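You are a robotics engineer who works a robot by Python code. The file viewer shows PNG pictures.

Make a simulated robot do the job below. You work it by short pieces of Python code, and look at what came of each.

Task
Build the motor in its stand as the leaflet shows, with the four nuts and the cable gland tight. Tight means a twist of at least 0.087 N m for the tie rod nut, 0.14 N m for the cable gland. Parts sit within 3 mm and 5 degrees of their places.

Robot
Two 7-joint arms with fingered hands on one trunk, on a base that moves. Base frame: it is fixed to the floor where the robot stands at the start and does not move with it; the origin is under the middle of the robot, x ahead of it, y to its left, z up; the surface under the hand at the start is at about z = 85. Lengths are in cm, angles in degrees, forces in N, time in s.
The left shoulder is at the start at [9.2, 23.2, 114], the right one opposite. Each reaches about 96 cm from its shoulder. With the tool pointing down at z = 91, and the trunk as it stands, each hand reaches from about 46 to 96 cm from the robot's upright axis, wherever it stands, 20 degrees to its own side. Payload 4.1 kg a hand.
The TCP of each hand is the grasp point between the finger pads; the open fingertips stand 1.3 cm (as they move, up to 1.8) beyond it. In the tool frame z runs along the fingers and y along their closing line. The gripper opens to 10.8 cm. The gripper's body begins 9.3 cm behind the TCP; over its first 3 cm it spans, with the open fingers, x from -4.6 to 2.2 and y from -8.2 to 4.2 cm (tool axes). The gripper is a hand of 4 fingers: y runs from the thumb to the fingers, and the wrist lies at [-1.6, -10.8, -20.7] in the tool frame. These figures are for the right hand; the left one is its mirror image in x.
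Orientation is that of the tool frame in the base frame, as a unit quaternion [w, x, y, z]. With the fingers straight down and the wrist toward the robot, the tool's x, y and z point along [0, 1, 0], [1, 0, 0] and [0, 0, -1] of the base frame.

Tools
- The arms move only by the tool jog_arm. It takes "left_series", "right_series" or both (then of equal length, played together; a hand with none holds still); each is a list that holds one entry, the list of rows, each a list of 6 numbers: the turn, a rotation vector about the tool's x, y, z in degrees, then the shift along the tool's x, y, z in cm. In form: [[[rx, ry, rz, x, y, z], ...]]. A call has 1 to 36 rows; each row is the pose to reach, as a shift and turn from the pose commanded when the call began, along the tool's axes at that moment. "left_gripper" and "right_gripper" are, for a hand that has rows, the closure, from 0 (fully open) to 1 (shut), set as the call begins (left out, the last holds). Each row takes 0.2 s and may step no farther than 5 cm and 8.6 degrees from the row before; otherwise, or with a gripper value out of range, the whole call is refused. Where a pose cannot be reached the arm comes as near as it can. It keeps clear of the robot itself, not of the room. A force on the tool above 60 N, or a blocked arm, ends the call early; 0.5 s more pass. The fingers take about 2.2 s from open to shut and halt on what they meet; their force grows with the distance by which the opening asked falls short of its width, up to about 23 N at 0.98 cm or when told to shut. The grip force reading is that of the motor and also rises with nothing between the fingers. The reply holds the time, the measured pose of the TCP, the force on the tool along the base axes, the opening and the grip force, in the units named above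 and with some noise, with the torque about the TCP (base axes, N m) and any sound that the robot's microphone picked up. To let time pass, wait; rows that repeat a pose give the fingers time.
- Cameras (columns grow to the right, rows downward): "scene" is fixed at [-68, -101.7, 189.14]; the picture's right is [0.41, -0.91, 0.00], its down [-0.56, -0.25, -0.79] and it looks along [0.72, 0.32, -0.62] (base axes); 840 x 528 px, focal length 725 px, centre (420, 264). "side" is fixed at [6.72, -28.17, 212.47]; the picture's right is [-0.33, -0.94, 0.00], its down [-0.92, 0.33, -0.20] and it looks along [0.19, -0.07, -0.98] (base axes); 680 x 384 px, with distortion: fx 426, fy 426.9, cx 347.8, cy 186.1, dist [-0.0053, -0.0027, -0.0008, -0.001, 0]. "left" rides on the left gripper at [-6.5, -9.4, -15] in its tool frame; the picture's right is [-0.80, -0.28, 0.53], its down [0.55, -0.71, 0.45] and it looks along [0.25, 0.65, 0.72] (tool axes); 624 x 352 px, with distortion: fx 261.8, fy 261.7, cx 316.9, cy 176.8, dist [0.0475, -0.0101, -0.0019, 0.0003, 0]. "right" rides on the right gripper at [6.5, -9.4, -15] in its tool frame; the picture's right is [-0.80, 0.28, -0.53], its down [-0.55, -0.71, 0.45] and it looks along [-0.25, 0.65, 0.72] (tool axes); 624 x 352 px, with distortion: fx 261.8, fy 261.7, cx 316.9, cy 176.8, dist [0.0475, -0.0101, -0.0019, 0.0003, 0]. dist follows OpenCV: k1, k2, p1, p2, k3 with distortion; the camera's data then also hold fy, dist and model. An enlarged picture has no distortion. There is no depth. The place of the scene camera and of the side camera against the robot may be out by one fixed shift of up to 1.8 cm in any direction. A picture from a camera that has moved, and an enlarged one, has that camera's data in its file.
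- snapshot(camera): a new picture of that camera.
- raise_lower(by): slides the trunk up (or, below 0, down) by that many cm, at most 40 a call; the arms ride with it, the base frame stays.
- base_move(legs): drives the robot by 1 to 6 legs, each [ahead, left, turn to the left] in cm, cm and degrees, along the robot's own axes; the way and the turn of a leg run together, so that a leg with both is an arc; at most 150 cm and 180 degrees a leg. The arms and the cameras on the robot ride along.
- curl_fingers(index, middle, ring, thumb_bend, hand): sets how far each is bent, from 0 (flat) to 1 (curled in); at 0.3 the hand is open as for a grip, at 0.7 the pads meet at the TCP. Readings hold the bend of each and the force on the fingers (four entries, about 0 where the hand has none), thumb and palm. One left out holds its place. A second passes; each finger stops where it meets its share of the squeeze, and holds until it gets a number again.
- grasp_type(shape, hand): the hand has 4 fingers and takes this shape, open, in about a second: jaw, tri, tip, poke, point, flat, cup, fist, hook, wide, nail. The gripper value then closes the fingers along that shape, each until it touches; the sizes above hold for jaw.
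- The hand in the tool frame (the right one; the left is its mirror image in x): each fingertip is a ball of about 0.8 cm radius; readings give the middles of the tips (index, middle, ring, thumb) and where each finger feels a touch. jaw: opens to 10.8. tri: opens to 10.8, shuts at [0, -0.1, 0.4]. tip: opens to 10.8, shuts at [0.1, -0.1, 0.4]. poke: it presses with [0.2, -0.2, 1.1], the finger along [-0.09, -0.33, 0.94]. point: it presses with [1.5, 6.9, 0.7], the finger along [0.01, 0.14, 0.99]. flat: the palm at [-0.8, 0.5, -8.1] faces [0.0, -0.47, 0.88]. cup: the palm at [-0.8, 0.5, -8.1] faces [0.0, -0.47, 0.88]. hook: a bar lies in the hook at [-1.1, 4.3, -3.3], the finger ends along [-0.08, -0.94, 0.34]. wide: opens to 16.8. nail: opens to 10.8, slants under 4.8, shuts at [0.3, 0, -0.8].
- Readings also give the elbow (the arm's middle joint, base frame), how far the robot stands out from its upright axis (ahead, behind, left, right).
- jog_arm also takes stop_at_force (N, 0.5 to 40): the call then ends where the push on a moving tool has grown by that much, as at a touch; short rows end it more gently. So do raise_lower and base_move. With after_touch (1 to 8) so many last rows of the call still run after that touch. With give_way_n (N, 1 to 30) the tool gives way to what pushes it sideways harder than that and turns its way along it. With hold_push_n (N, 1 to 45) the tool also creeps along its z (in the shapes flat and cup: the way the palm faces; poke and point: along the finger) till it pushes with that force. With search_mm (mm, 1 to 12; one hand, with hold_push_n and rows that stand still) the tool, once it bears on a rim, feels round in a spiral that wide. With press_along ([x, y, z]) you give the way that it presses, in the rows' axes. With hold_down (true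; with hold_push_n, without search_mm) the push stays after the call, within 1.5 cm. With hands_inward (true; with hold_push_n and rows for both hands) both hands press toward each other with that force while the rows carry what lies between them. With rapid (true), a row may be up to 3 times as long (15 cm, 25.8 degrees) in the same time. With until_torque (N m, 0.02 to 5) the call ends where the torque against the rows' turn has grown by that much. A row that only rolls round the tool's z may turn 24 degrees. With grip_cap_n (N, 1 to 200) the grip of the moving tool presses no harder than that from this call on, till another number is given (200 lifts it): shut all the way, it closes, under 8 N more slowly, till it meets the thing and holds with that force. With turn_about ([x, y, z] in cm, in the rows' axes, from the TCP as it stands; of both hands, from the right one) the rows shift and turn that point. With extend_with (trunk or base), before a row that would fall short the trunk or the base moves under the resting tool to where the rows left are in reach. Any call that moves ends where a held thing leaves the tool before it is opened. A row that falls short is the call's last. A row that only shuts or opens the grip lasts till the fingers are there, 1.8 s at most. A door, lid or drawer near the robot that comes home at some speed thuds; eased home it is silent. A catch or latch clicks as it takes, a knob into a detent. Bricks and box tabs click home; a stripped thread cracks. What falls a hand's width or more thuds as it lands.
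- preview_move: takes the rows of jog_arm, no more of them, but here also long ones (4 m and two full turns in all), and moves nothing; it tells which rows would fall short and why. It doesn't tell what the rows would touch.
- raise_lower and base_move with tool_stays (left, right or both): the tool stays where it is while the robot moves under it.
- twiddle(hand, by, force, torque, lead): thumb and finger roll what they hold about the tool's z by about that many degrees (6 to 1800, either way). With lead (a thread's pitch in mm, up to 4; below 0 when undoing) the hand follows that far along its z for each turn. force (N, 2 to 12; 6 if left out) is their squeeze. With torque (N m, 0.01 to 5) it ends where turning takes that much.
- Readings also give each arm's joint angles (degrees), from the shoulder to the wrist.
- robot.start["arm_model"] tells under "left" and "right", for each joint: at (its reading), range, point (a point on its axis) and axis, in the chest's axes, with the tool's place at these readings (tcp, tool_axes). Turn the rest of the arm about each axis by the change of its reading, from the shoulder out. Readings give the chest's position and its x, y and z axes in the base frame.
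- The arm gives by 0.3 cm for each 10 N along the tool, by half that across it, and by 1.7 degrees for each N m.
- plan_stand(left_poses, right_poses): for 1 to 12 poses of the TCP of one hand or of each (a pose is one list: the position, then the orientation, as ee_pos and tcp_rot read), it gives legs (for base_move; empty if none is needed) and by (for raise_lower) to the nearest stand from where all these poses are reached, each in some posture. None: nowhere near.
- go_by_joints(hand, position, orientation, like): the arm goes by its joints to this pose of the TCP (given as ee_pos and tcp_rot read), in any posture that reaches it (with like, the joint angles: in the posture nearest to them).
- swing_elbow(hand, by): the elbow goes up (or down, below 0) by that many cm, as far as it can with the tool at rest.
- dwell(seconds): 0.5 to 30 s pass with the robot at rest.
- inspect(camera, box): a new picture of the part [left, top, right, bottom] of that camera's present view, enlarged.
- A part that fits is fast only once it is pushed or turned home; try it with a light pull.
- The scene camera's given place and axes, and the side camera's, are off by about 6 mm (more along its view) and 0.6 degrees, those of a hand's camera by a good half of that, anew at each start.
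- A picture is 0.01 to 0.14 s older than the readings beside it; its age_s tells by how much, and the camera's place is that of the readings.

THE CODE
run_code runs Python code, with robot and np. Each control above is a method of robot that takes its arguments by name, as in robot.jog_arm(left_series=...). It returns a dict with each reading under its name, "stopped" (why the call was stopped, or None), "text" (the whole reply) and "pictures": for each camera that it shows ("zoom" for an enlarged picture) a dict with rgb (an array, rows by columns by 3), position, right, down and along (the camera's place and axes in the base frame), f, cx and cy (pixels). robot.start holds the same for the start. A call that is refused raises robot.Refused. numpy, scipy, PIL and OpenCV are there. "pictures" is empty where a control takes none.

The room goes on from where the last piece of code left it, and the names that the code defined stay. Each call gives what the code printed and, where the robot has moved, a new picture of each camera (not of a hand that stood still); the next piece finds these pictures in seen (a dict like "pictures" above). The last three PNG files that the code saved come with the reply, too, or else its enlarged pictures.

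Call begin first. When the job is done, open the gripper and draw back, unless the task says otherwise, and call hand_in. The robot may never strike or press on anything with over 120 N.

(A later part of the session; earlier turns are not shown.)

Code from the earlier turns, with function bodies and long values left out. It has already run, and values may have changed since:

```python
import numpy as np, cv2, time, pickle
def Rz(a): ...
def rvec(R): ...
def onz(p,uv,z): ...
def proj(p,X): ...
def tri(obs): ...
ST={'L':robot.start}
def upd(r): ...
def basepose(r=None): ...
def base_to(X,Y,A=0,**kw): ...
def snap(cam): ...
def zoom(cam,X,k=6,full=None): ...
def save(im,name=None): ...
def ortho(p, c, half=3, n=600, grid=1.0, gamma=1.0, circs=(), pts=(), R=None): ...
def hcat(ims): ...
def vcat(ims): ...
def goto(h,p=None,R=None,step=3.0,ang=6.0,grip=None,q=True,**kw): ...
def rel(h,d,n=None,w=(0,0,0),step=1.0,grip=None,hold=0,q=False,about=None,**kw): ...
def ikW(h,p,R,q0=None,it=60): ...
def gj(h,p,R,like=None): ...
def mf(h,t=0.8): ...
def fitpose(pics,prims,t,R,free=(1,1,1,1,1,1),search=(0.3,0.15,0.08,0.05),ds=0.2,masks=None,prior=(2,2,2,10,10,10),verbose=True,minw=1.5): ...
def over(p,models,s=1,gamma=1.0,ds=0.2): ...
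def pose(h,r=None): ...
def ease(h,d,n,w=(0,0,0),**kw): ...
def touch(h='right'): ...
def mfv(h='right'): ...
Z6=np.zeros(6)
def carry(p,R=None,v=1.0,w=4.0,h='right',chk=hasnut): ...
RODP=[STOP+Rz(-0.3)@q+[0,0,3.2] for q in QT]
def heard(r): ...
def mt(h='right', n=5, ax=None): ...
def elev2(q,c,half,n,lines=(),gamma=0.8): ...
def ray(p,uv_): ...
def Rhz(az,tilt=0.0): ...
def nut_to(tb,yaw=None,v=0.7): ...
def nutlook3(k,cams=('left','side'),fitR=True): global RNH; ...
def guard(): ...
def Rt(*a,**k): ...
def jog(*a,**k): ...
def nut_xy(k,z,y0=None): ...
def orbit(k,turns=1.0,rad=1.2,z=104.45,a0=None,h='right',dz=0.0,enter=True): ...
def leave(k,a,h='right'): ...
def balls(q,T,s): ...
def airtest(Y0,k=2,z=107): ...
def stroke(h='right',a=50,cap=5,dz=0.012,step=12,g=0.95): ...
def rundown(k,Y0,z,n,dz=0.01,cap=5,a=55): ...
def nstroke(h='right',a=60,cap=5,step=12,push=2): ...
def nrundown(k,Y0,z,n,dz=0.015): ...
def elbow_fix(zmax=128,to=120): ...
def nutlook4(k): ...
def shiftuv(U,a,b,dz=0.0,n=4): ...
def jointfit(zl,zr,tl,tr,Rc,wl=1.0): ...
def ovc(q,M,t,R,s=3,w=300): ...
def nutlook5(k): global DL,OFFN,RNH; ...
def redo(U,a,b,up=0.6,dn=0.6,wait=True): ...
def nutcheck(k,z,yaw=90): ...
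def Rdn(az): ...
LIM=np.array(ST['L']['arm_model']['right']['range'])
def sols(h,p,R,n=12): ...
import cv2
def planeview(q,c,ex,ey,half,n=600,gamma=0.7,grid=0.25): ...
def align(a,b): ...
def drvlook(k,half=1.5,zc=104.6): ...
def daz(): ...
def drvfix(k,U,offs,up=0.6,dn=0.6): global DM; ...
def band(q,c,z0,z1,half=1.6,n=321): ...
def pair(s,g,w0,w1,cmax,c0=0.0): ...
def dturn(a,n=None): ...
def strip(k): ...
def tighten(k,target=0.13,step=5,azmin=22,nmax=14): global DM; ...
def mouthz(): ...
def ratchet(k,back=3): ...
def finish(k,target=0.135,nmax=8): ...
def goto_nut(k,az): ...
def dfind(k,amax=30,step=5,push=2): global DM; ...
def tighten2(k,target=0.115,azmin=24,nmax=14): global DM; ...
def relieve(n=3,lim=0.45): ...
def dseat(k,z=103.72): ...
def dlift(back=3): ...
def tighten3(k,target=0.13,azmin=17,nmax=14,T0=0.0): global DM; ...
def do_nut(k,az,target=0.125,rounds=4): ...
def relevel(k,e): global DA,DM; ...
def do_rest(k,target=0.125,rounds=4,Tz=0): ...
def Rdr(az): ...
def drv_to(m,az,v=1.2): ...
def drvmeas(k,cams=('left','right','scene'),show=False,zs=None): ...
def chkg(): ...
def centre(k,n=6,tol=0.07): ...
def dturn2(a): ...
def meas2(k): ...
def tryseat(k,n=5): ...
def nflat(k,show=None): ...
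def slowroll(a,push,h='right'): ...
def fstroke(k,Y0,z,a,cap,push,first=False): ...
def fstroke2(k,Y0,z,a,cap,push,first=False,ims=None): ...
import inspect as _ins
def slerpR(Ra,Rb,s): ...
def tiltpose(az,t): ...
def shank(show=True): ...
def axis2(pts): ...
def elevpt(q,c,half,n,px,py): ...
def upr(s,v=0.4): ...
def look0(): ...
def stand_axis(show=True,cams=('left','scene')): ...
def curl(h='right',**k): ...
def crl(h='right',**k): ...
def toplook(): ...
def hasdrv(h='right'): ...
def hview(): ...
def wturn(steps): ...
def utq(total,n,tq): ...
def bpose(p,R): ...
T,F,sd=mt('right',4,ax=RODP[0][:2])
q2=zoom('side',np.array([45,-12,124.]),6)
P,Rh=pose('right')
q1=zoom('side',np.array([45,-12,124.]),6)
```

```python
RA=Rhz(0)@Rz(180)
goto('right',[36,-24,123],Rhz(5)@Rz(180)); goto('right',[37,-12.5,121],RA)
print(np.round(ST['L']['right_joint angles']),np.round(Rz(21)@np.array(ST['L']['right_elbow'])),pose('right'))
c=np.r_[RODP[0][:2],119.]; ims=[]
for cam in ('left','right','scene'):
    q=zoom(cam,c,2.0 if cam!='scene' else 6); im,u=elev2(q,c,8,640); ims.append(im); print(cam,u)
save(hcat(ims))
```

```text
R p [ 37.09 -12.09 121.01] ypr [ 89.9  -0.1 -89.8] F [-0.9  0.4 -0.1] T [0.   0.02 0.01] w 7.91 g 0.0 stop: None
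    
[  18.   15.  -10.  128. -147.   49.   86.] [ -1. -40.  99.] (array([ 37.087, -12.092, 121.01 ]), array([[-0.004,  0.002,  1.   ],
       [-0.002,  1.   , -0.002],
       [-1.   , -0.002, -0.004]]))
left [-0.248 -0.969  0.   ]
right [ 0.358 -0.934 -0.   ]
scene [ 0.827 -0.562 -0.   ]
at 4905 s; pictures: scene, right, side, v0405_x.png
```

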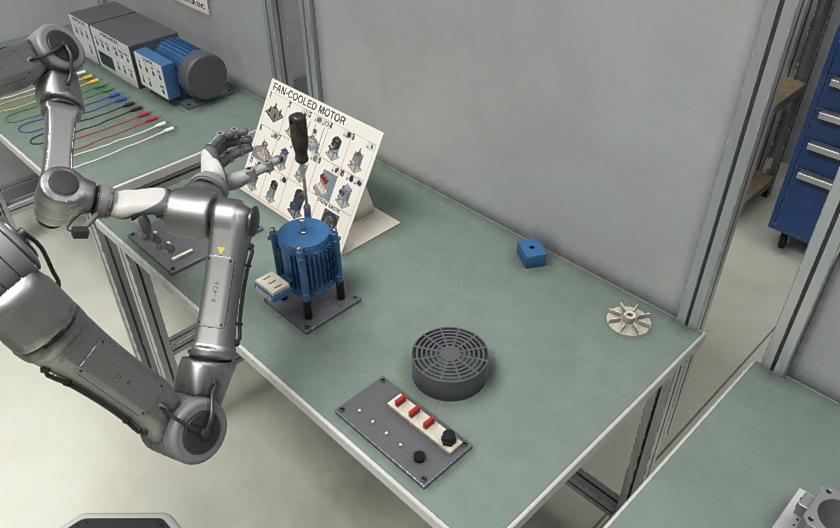

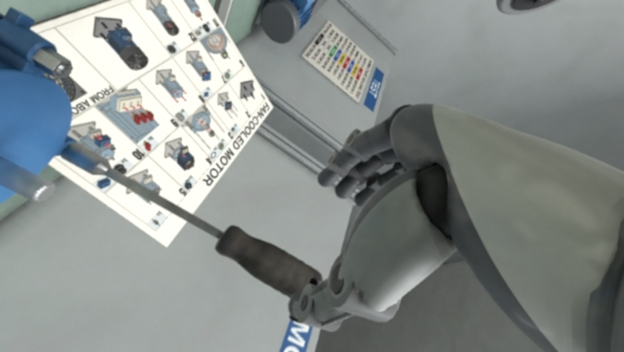

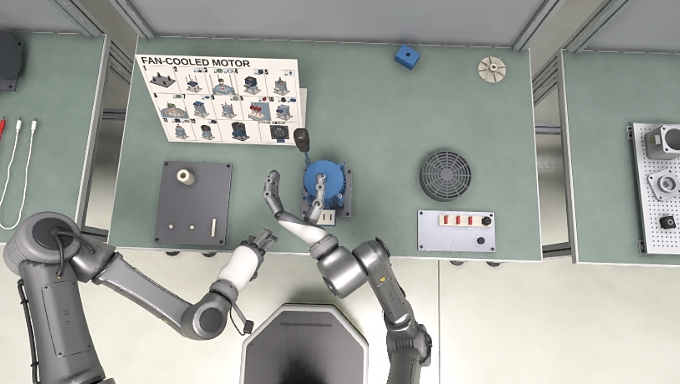

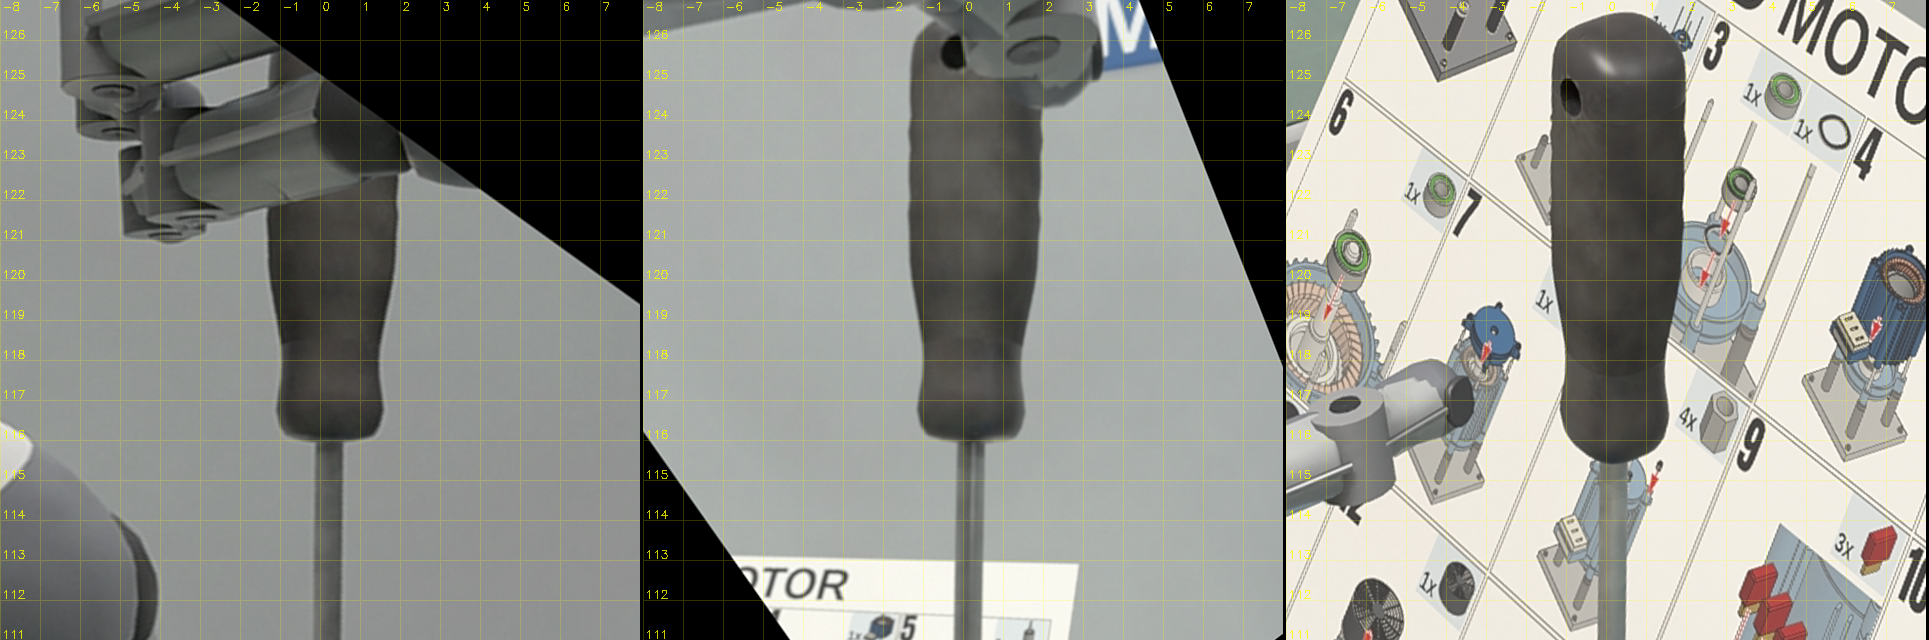

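```python
jog('right',[Z6]*3,grip=0.45,ok=True)
carry([44.9,-12.5,121.3],RA,v=0.7,chk=None); print(pose('right')[0])
q1=zoom('side',np.array([45,-12,123.]),6)
r=jog('right',[Z6]*4,grip=0.66,ok=True,grip_cap_n=5); print(r['right_gripper_width'],r['right_finger forces'])
r=jog('right',[Z6]*8,grip=1.0,ok=True,grip_cap_n=5); print(r['right_gripper_width'],r['right_finger forces'],touch('right'),r['right_fingertips'],np.round(mfv('right'),1))
q2=zoom('side',np.array([45,-12,123.]),6); save(hcat([q1['rgb'],q2['rgb']]))
```

```text
carry [ 44.91 -12.65 121.5 ]  [] [[0.27, -0.51, -5.43], None, None, None] 0.0 0.0
[ 44.905 -12.648 121.5  ]
3.75 [0.0, 0.1, 0.0, 0.0, 0.0, 0.1]
2.92 [1.1, 1.2, 1.1, 0.1, 3.6, 0.0] [[0.84, 1.53, 0.39], [-0.98, 1.51, 0.56], [-2.36, 1.44, 0.1], [-0.24, -1.68, 0.18]] [[0.92, 2.1, 0.4], [-0.98, 2.05, 0.45], [-2.8, 1.94, 0.05], [-0.07, -2.38, 0.3]] [-0.  -0.1  0.3]
at 4915 s; pictures: scene, right, side, v0406_x.png
```

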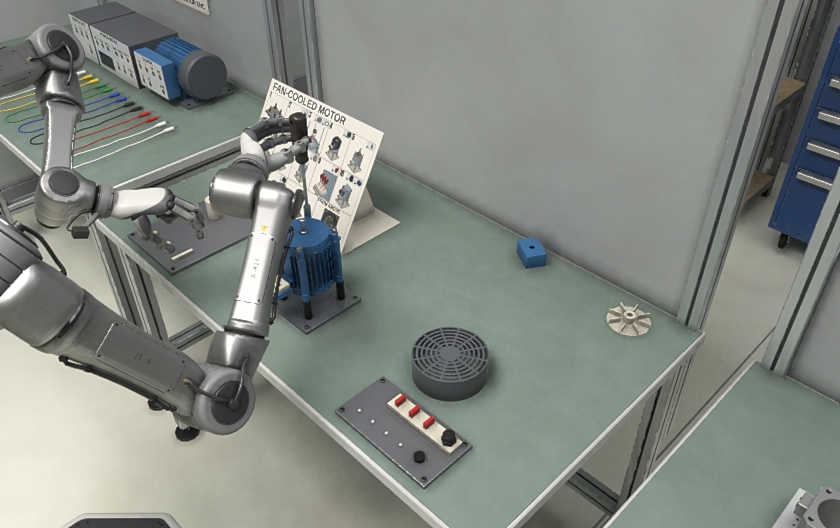

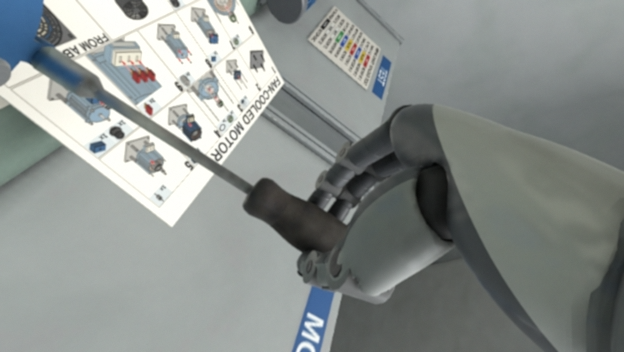

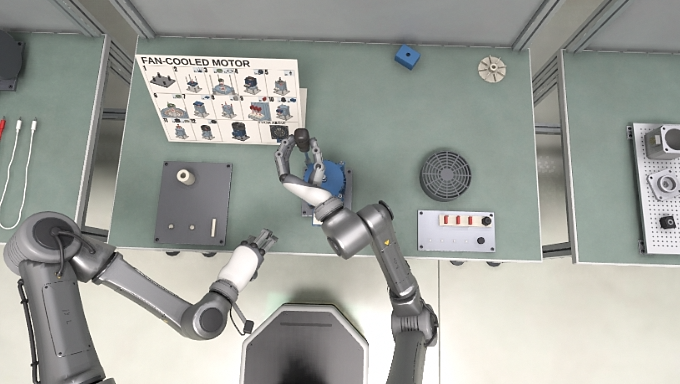

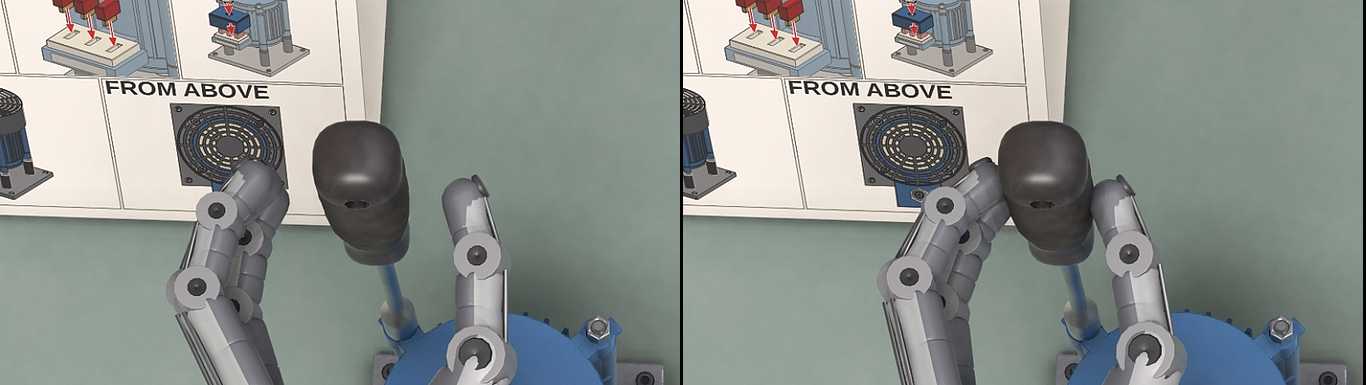

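```python
def hasdrv(h='right'):
    f=ST['L'][h+'_finger forces']; t=touch(h)
    return f[4]>4 and f[0]+f[1]>2 and t[0] is not None and t[3] is not None and abs((t[0][2]+t[3][2])/2-0.3)<0.45
goto('left',[24,8,112],Rt(-35,20)); goto('left',[20,25,121],Rt(-45,10))
print(touch('right'),ST['L']['right_finger forces'])
r=jog('right',[Z6]*3,grip=1.0,ok=True,grip_cap_n=9); print(r['right_gripper_width'],r['right_finger forces'],touch('right'),np.round(mfv('right'),1))
r=rel('right',[0,0,1.8],n=6,ok=True,stop_at_force=4.0); print(r['right_gripper_width'],r['right_finger forces'],touch('right'))
c=np.r_[RODP[0][:2],105]; save(hcat([elev2(zoom(cam,c,5),c,2.5,500)[0] for cam in ('right','scene')]))
```

```text
L p [ 22.34  15.3  115.77] ypr [-39.3  16.   -0.1] F [ 0.7 -0.4 -0.8] T [0.   0.02 0.05] w 4.67 g 0.0 stop: None
    left hand out of reach, approached as far as the arm can: row 4 (row 4: joint 3, 4 at its end (1 is at the shoulder); short by 2.9 cm and 2.0 degrees) | right_touch: [[0.88, 1.35, 0.5], [-0.97, 1.55, 0.4], [-2.39, 1.39, 0.04], [-0.29, -1.71, 0.27]]
[[0.88, 1.35, 0.5], [-0.97, 1.55, 0.4], [-2.39, 1.39, 0.04], [-0.29, -1.71, 0.27]] [1.2, 1.1, 1.4, 0.0, 3.5, 0.0]
2.7 [2.5, 2.4, 1.3, 0.0, 6.2, 0.0] [[0.75, 1.49, 0.39], [-0.86, 1.55, 0.54], [-2.37, 1.49, 0.1], [-0.05, -1.7, 0.34]] [-0.2 -0.   0.7]
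R p [ 44.69 -12.55 123.24] ypr [ 89.9   0.1 -90.1] F [ 0.2  0.2 -1.7] T [ 0.04  0.   -0.01] w 2.82 g 8.7 stop: None
    right_touch: [[0.71, 1.55, 0.44], [-1.05, 1.51, 0.42], [-2.44, 1.53, -0.03], [-0.13, -1.72, 0.3]]
2.82 [4.0, 3.4, 1.0, 0.1, 8.3, 0.1] [[0.71, 1.55, 0.44], [-1.05, 1.51, 0.42], [-2.44, 1.53, -0.03], [-0.13, -1.72, 0.3]]
at 4922 s; pictures: scene, right, left, side, v0407_x.png
```

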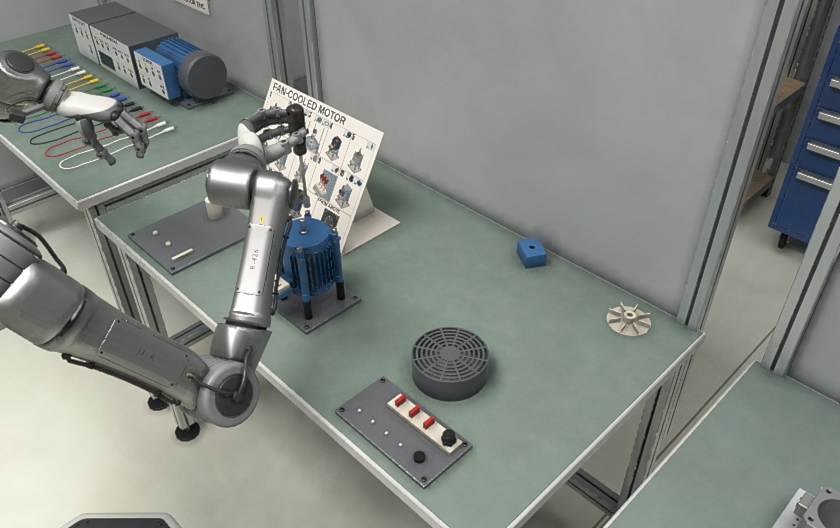

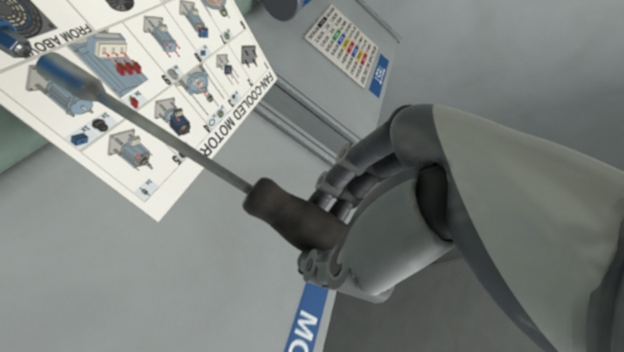

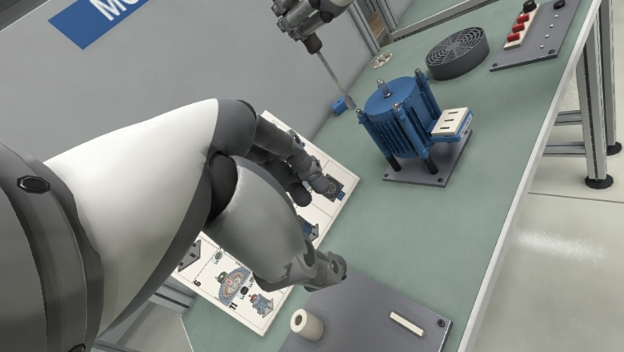

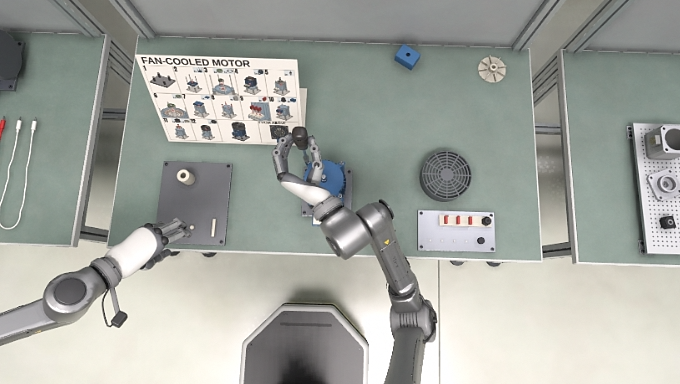

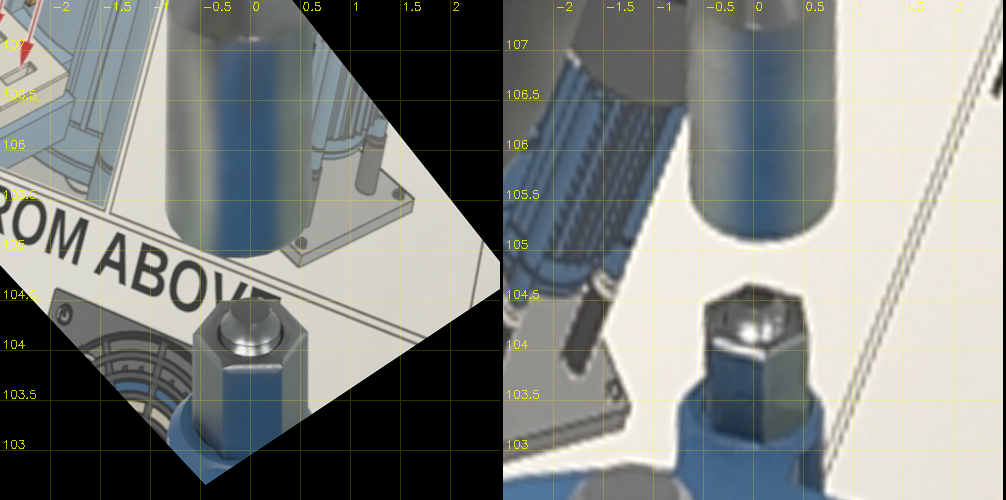

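```python
P,Rh=pose('right'); carry(P+[1,-3,6],v=1.0,chk=hasdrv)
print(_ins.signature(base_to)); base_to(-3,-40,0); print(basepose(),pose('right')[0],pose('left')[0],touch('right'),ST['L']['right_finger forces'],ST['L']['right_gripper_width'])
P,Rh=pose('right'); Rg=Rt(93.4); Pg=np.array([65,-65.7,104.]); rows=[]
for s in np.linspace(0,1,9)[1:]:
    R=slerpR(Rh,Rg,s); p=P+(Pg-P)*s; rows.append(list(rvec(Rh.T@R))+list(Rh.T@(p-P)))
rows.append(list(rvec(Rh.T@Rg))+list(Rh.T@(np.array([65,-65.7,87])-P)))
print(robot.preview_move(right_series=[rows])['text']); print(LIM.T)
```

```text
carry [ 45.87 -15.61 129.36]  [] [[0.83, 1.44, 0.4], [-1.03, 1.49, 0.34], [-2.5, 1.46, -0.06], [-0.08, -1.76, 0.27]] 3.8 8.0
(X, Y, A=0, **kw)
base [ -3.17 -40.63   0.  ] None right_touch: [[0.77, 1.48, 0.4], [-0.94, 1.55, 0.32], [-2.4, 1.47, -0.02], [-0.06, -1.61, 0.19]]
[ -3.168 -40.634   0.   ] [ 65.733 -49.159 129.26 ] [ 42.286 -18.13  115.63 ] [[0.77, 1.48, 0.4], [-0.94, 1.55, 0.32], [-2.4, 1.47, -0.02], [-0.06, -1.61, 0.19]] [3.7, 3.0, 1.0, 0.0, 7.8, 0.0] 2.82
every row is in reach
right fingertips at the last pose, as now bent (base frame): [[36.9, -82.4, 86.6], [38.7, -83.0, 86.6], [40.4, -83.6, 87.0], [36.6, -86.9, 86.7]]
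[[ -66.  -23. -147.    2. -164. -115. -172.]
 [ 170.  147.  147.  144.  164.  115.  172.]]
at 4927 s; pictures: scene, right, left, side
```

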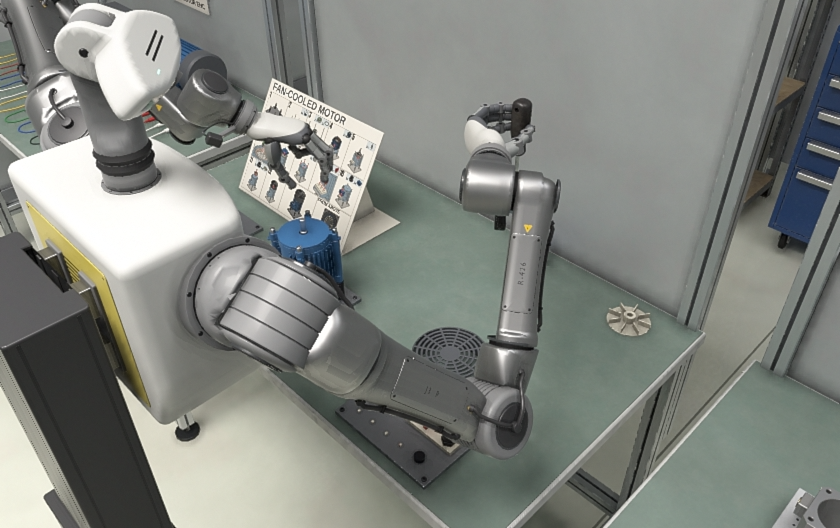

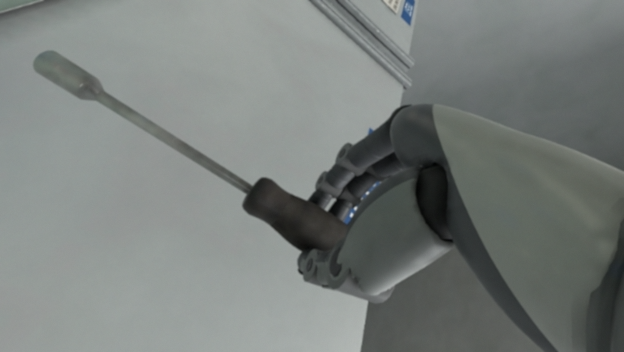

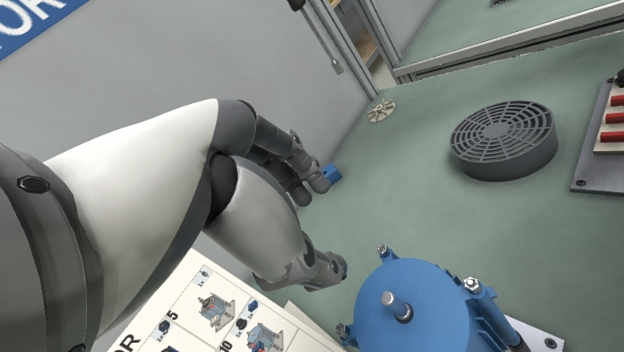

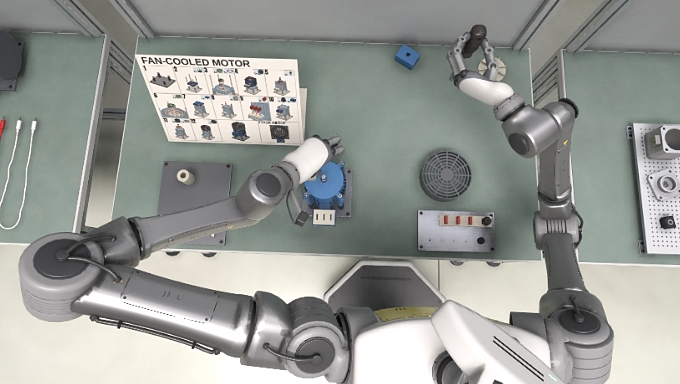

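```python
P,Rh=pose('right'); Pg=np.array([65,-65.7,106.])
def elb(h='right'): return np.round(Rz(21)@np.array(ST['L'][h+'_elbow']),1)
for s in (0.5,1.0):
    carry(P+(Pg-P)*np.array([s,s,s*s]),slerpR(Rh,Rg,s),v=1.5,w=4,chk=hasdrv); print(elb(),np.round(ST['L']['right_joint angles']))
carry([65,-65.7,95],Rg,v=1.2,chk=hasdrv); print(elb(),np.round(ST['L']['right_joint angles']))
```

```text
carry [ 65.36 -57.48 123.43]  [] [[0.83, 1.5, 0.4], [-1.02, 1.55, 0.39], [-2.27, 1.46, 0.08], [-0.16, -1.71, 0.29]] 3.7 7.8
[ 33.8 -79.9 114.3] [  45.   31.    2.   98. -118.   88.  104.]
carry [ 64.99 -65.62 106.02]  [] [[0.93, 1.49, 0.48], [-0.89, 1.56, 0.38], [-2.3, 1.5, 0.08], [-0.1, -1.77, 0.33]] 3.3 7.4
[ 35.5 -80.3 116.8] [  50.   33.   -6.   55. -109.  104.   97.]
carry [ 65.14 -65.67  95.08]  [] [[0.9, 1.51, 0.4], [-0.99, 1.47, 0.42], [-2.33, 1.52, 0.16], [-0.12, -1.7, 0.31]] 3.4 7.4
[ 33.7 -78.7 113.7] [  45.   30.   -9.   47. -110.   94.   87.]
at 4940 s; pictures: scene, right, side
```

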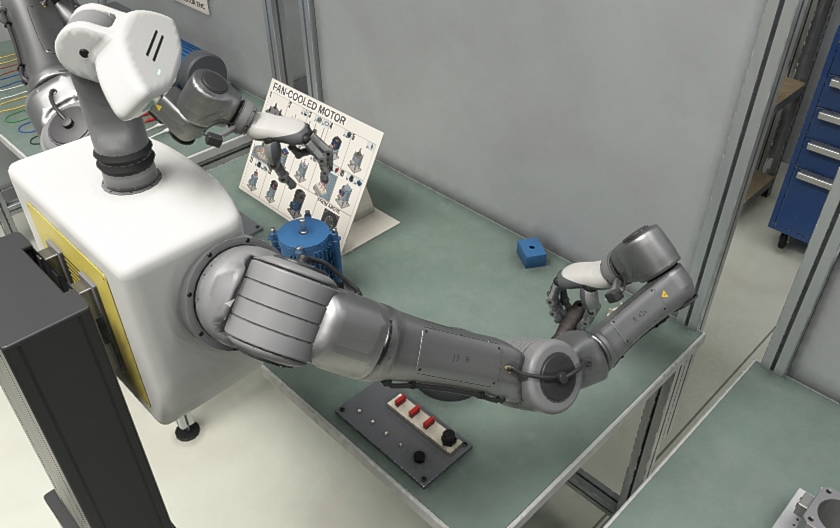

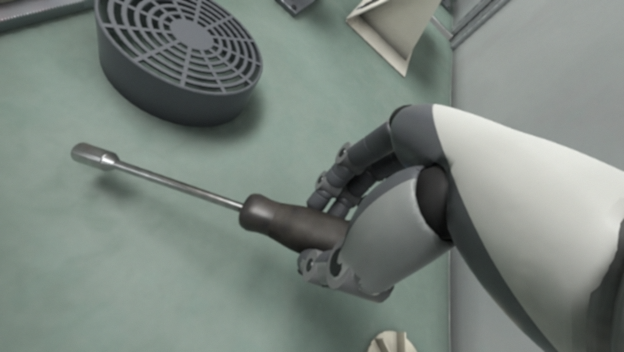

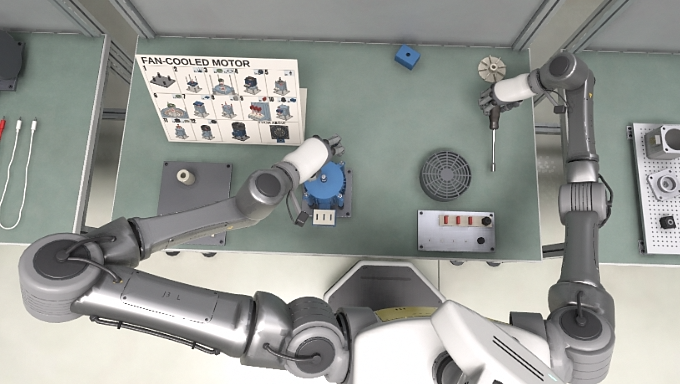

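```python
carry([65,-65.7,88.0],Rg,v=1.0,chk=hasdrv)
r=rel('right',[0,0,-1.3],n=5,ok=True,stop_at_force=2.0); print(touch('right'),r['right_finger forces'],mfv('right'))
r=jog('right',[Z6]*5,grip=0.5,ok=True); print(r['right_gripper_width'],heard(r))
r=rel('right',[0,0,14],step=2.5,ok=True); print(heard(r))
```

```text
carry [ 65.   -65.72  87.89]  [] [[0.89, 1.53, 0.4], [-0.84, 1.52, 0.44], [-2.28, 1.55, 0.17], [-0.01, -1.69, 0.31]] 3.7 7.6
R p [ 64.95 -65.79  87.06] ypr [93.6 -0.2 -0.1] F [ 0.1 -0.3  0.9] T [-0.03  0.07  0.01] w 2.86 g 9.6 stop: stopped in row 5 (right hand): the force on the tool changed by as much as was asked; the commanded pose now lies on the row's line, as far along as the tool got
    right_touch: [[0.93, 1.47, 0.48], [-0.93, 1.53, 0.41], [-2.26, 1.51, 0.19], [-0.07, -1.65, 0.25]] | stopped in row 5 (right hand): the force on the tool changed by as much as was asked; the commanded pose now lies on the row's line, as far along as the tool got
[[0.93, 1.47, 0.48], [-0.93, 1.53, 0.41], [-2.26, 1.51, 0.19], [-0.07, -1.65, 0.25]] [3.7, 3.2, 1.1, 0.1, 7.9, 0.0] [-0.192 -0.031  0.66 ]
5.39 []
R p [ 64.96 -65.68 100.86] ypr [93.6 -0.2 -0.4] F [ 0.3 -0.1 -0.3] T [0.02 0.02 0.01] w 5.39 g 0.1 stop: None
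[]
at 4949 s; pictures: scene, right, side
```

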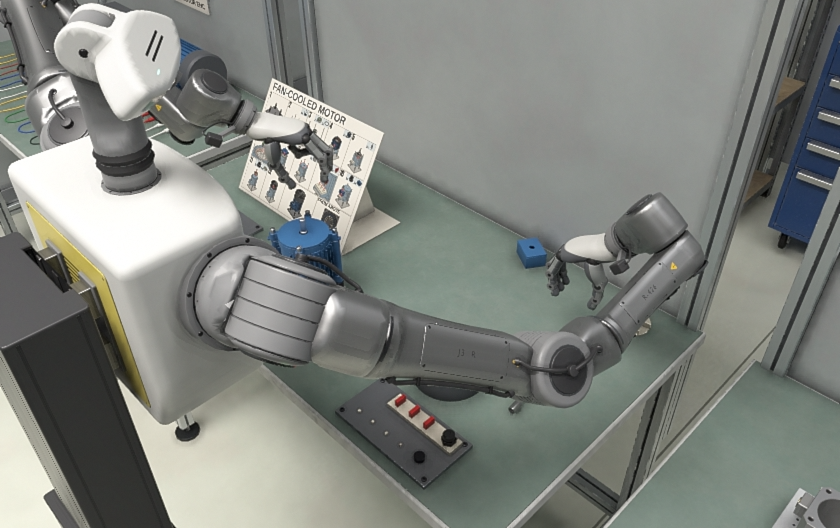

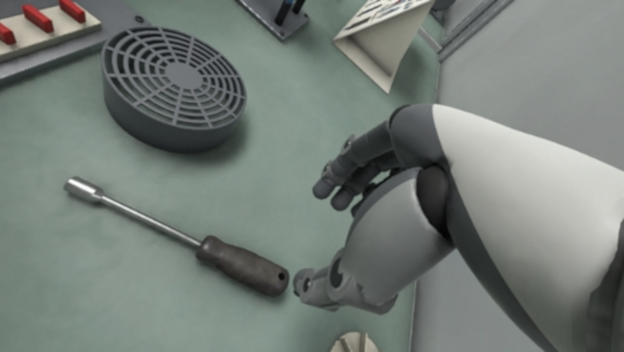

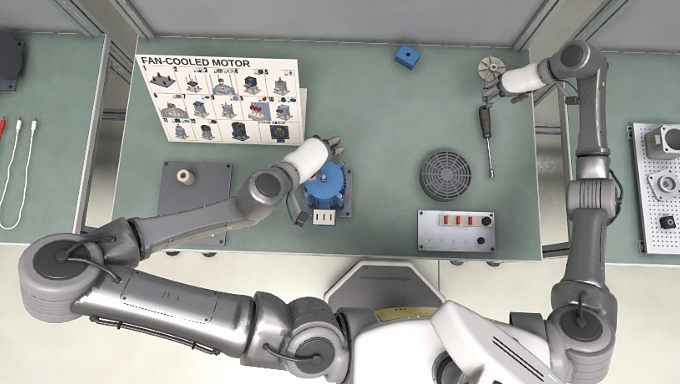

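```python
a=robot.start['pictures']['side']['rgb']; b=snap('side')['rgb']
f=lambda im: cv2.resize(im[40:260,400:560],(640,880),interpolation=cv2.INTER_CUBIC)
save(hcat([f(a),f(b)]))
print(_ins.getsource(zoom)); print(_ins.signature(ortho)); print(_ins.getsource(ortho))
```

```text
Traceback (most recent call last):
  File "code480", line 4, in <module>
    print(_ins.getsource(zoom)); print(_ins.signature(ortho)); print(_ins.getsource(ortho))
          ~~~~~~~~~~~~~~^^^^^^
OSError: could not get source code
at 4949 s; pictures: v0408_x.png
```

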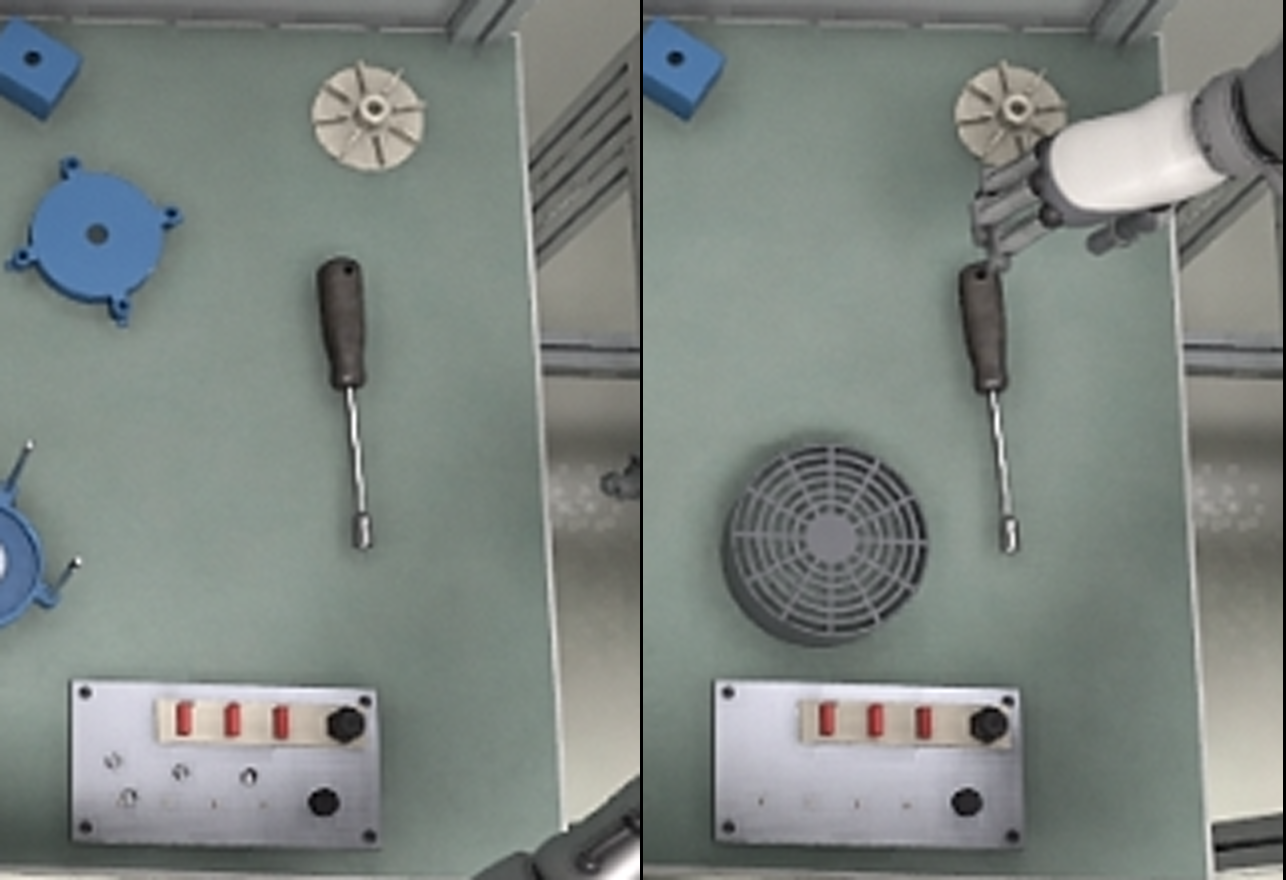

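```python
ims=[]
for box in ([225,80,305,125],[160,100,240,145],[215,105,295,150]):
    r=robot.inspect(camera='side',box=box); ims.append(r['pictures']['zoom']['rgb'])
save(vcat([hcat(ims[:2]),hcat([ims[2],ims[2]*0])]))
```

```text
at 4949 s; pictures: v0409_x.png
```

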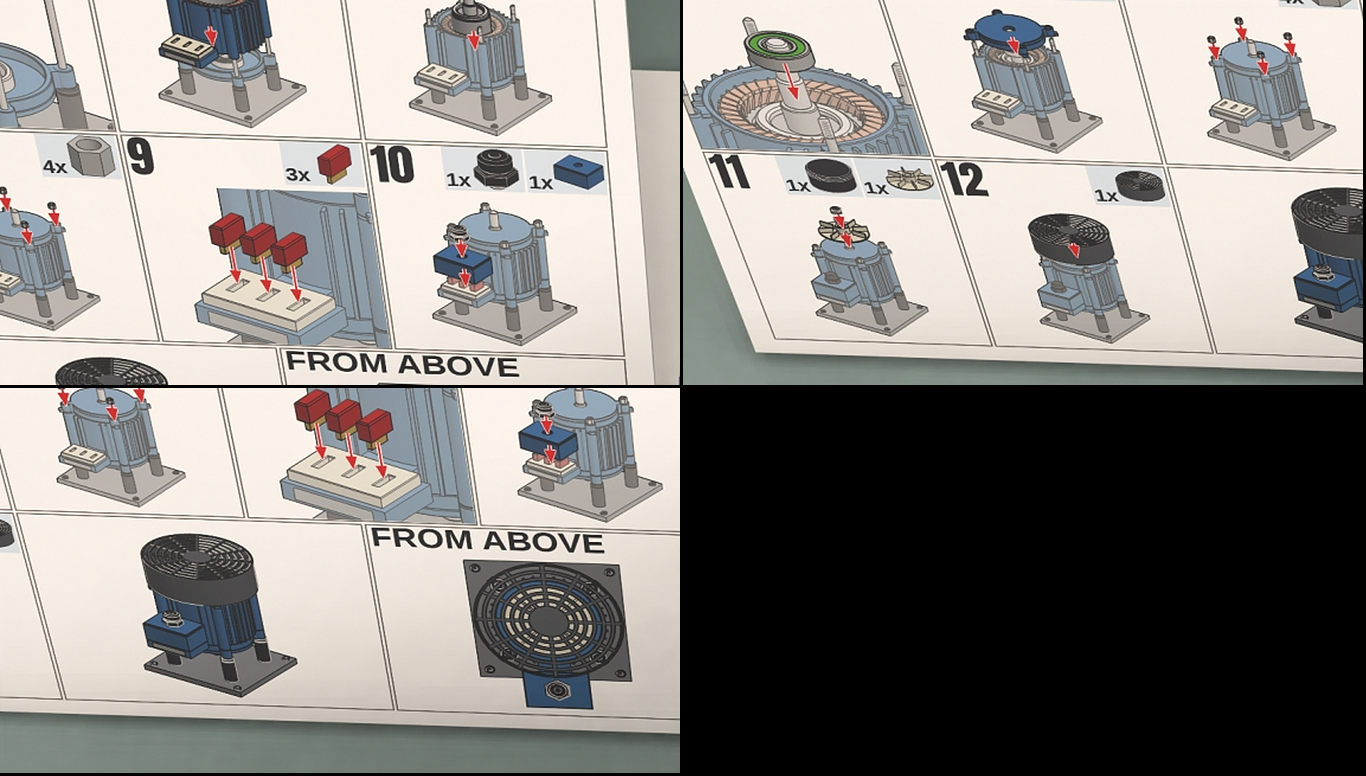

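```python
goto('right',[64,-62,110],Rt(93)); base_to(-27,-19,0); print(pose('right')[0],pose('left')[0])
for ro in (-45,45): print(ro,np.round(Rt(90,0,ro),2).tolist())
RJ=Rt(90,0,-45) if Rt(90,0,-45)[0,2]>0 else Rt(90,0,45)
for p in ([33.1,-59.6,87.4],[33.1,-52.3,87.4],[31.8,-16.9,97]):
    print(p); 
    for s in sols('right',p,RJ)[:3]: print('  ',np.round(s[0]),round(s[2]),np.round(s[3][3]))
print(np.round(ST['L']['right_joint angles']), ST['L']['chest position'])
```

```text
base [-27.14 -18.79   0.5 ] None 
[ 40.198 -39.701 110.17 ] [ 18.376   3.808 115.66 ]
-45 [[-0.71, 0.0, 0.71], [0.0, 1.0, -0.0], [-0.71, 0.0, -0.71]]
45 [[-0.71, 0.0, -0.71], [0.0, 1.0, 0.0], [0.71, 0.0, -0.71]]
[33.1, -59.6, 87.4]
   [ 12.  62. -40.  78. -41.  31.  29.] 66 [-11. -75. 115.]
   [  5.  45.  -7.  73. -78.  52.  44.] 63 [-13. -69. 107.]
   [ 30.  74. -76.  90.  18.  18. -16.] 54 [ -6. -77. 124.]
[33.1, -52.3, 87.4]
   [  6.  44. -14.  81. -84.  44.  54.] 63 [-13. -69. 107.]
   [ 13.  59. -41.  84. -56.  25.  43.] 60 [-10. -74. 114.]
   [ 19.  64. -55.  87. -34.  16.  28.] 57 [ -8. -75. 117.]
[31.8, -16.9, 97]
   [ 52.  41. -86. 114.   1. -43.  13.] 30 [ 11. -60. 117.]
   [ 34.  32. -63. 116.  12. -51. -18.] 28 [  4. -58. 107.]
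   [  27.   24.  -34.  106. -144.   55.  124.] 20 [  1. -55. 104.]
[  52.   34.  -12.   62. -102.  102.  106.] [-31.68, -7.98, 133.78]
at 4953 s; pictures: scene, right, left, side
```

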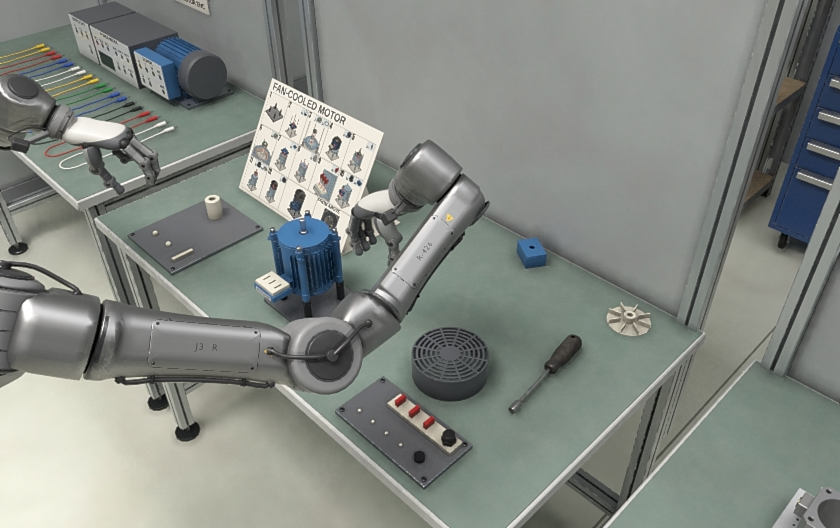

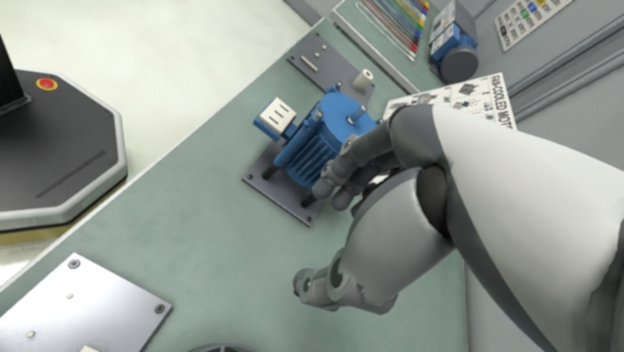

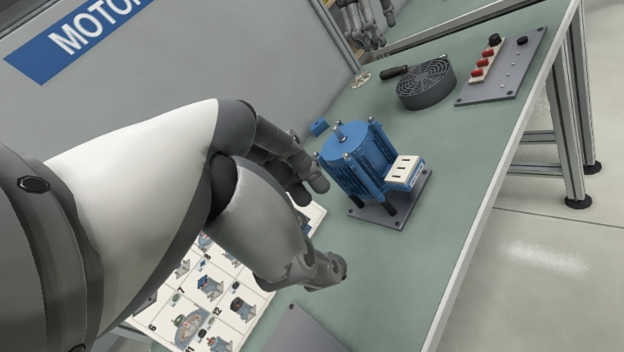

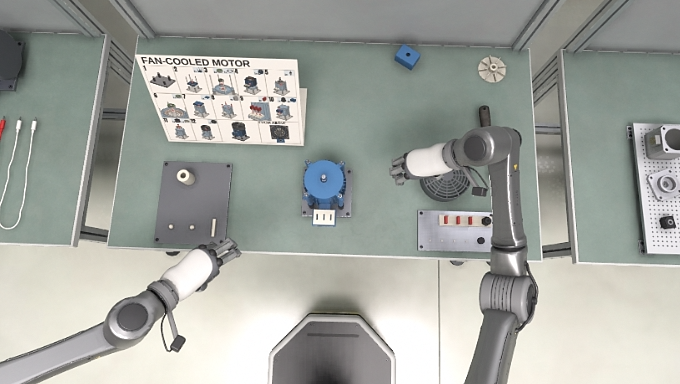

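```python
RJ=Rt(90,0,-40)
goto('right',[36,-42,116],Rt(90))
p=np.array([30,-40,112.]); s=ikW('right',p,RJ,np.array([45,45,-75,110,20,-30,-10.])); print(np.round(s[0]),s[1:3])
gj('right',p,RJ,like=s[0]); print(np.round(ST['L']['right_joint angles']),elb())
upd(robot.grasp_type(shape='tip',hand='right')); jog('right',[Z6]*6,grip=0.75,ok=True); print(ST['L']['right_fingertips'],ST['L']['right_gripper_width'])
goto('right',[33.1,-52.3,93],RJ); print(np.round(ST['L']['right_joint angles']),elb())
c=np.array([33.1,-56,87.2]); save(hcat([zoom('right',c,3)['rgb'],zoom('right',np.array([33,-52.3,87.2]),6)['rgb']]))
```

```text
[ 69.  86. -92. 135.  32. -19.  -1.] (np.float64(5.0410226947430335e-14), np.float64(9.44788945215717))
R p [ 30.04 -39.91 112.07] ypr [ 90.2  -0.3 -39.9] F [ 0.3  0.7 -0.3] T [ 0.    0.   -0.01] w 5.4 g 0.0 stop: None
   tips [[0.8, 3.38, 0.49], [-1.06, 3.57, 0.34], [-2.8, 3.45, 0.1], [-0.34, -3.49, 0.29]] ff [0.0, 0.1, 0.0, 0.0, 0.0, 0.1] bend [0.5, 0.5, 0.5, 0.5] q [70.5, 85.4, -92.5, 135.0, 32.1, -19.3, -0.7] elb [ -1.9 -77.  139.9]

[ 70.  85. -92. 135.  32. -19.  -1.] [ -1.9 -77.  139.9]
[[0.14, 2.08, 0.46], [-0.87, -0.45, -5.08], [-2.7, -0.85, -6.02], [-0.13, -2.2, 0.26]] 2.64
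[ 42.  78. -84. 106.  20.   4.  -8.] [ -4.1 -77.7 128.3]
at 4964 s; pictures: scene, right, side, v0410_x.png
```

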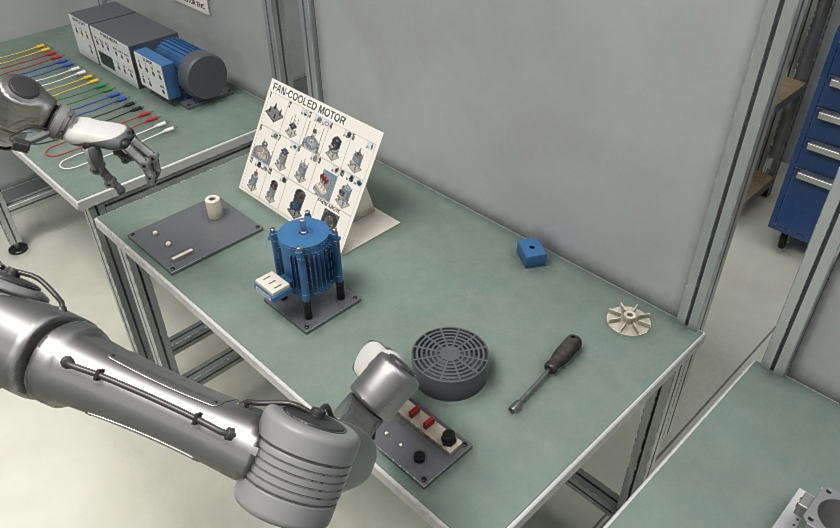

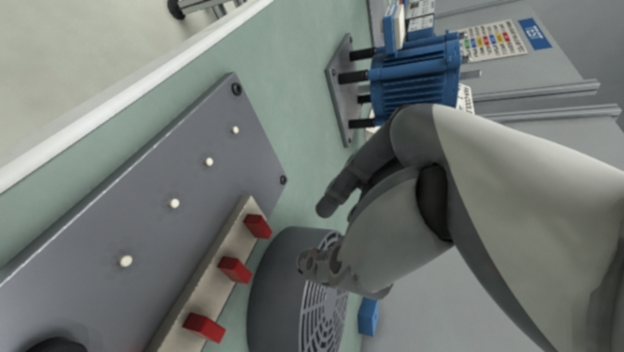

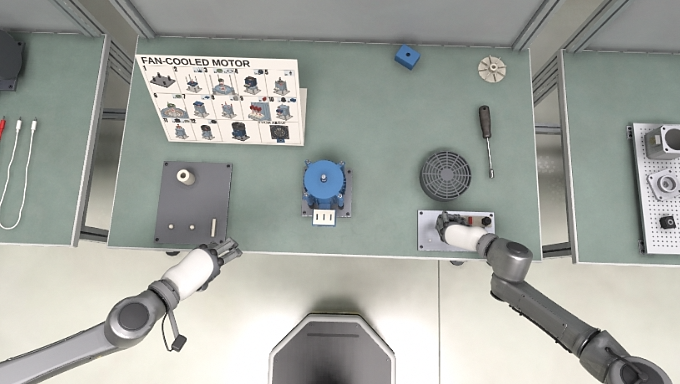

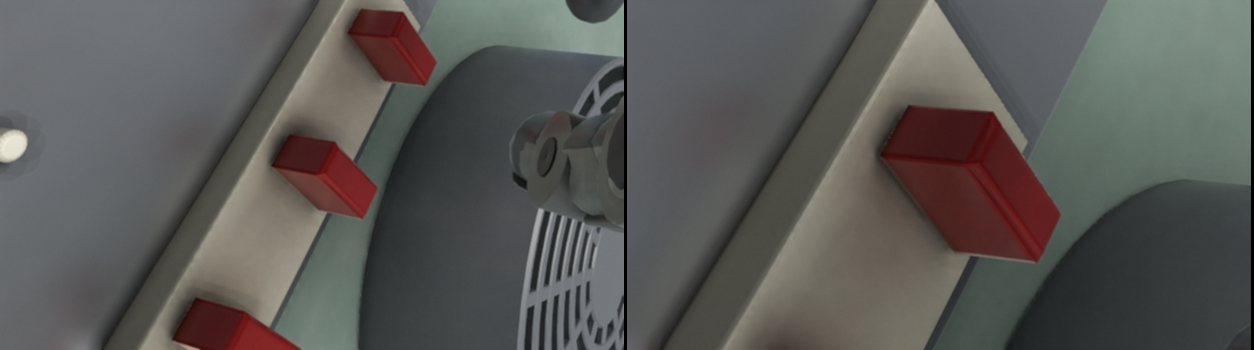

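```python
cJ=np.array([33,-52.3,87.2]); qa=zoom('right',cJ,6)
goto('right',[37,-44,95],RJ); mf('right',0.5); qb=zoom('right',cJ,6)
up2=lambda q: cv2.resize((255*(q['rgb']/255.)**0.6).astype(np.uint8),None,fx=1.5,fy=1.5,interpolation=cv2.INTER_CUBIC)
save(hcat([up2(qa),up2(qb)])); print(qa['position'],qb['position'],qa['rgb'].shape)
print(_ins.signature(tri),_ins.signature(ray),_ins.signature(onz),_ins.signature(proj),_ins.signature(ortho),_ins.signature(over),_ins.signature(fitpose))
```

```text
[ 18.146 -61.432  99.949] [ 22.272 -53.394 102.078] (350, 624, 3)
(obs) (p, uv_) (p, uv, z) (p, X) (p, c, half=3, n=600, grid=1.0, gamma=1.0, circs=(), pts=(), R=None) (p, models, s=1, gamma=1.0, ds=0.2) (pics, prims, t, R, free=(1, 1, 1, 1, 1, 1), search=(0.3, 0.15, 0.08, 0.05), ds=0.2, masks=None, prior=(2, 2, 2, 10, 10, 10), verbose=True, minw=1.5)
at 4966 s; pictures: scene, right, side, v0411_x.png
```

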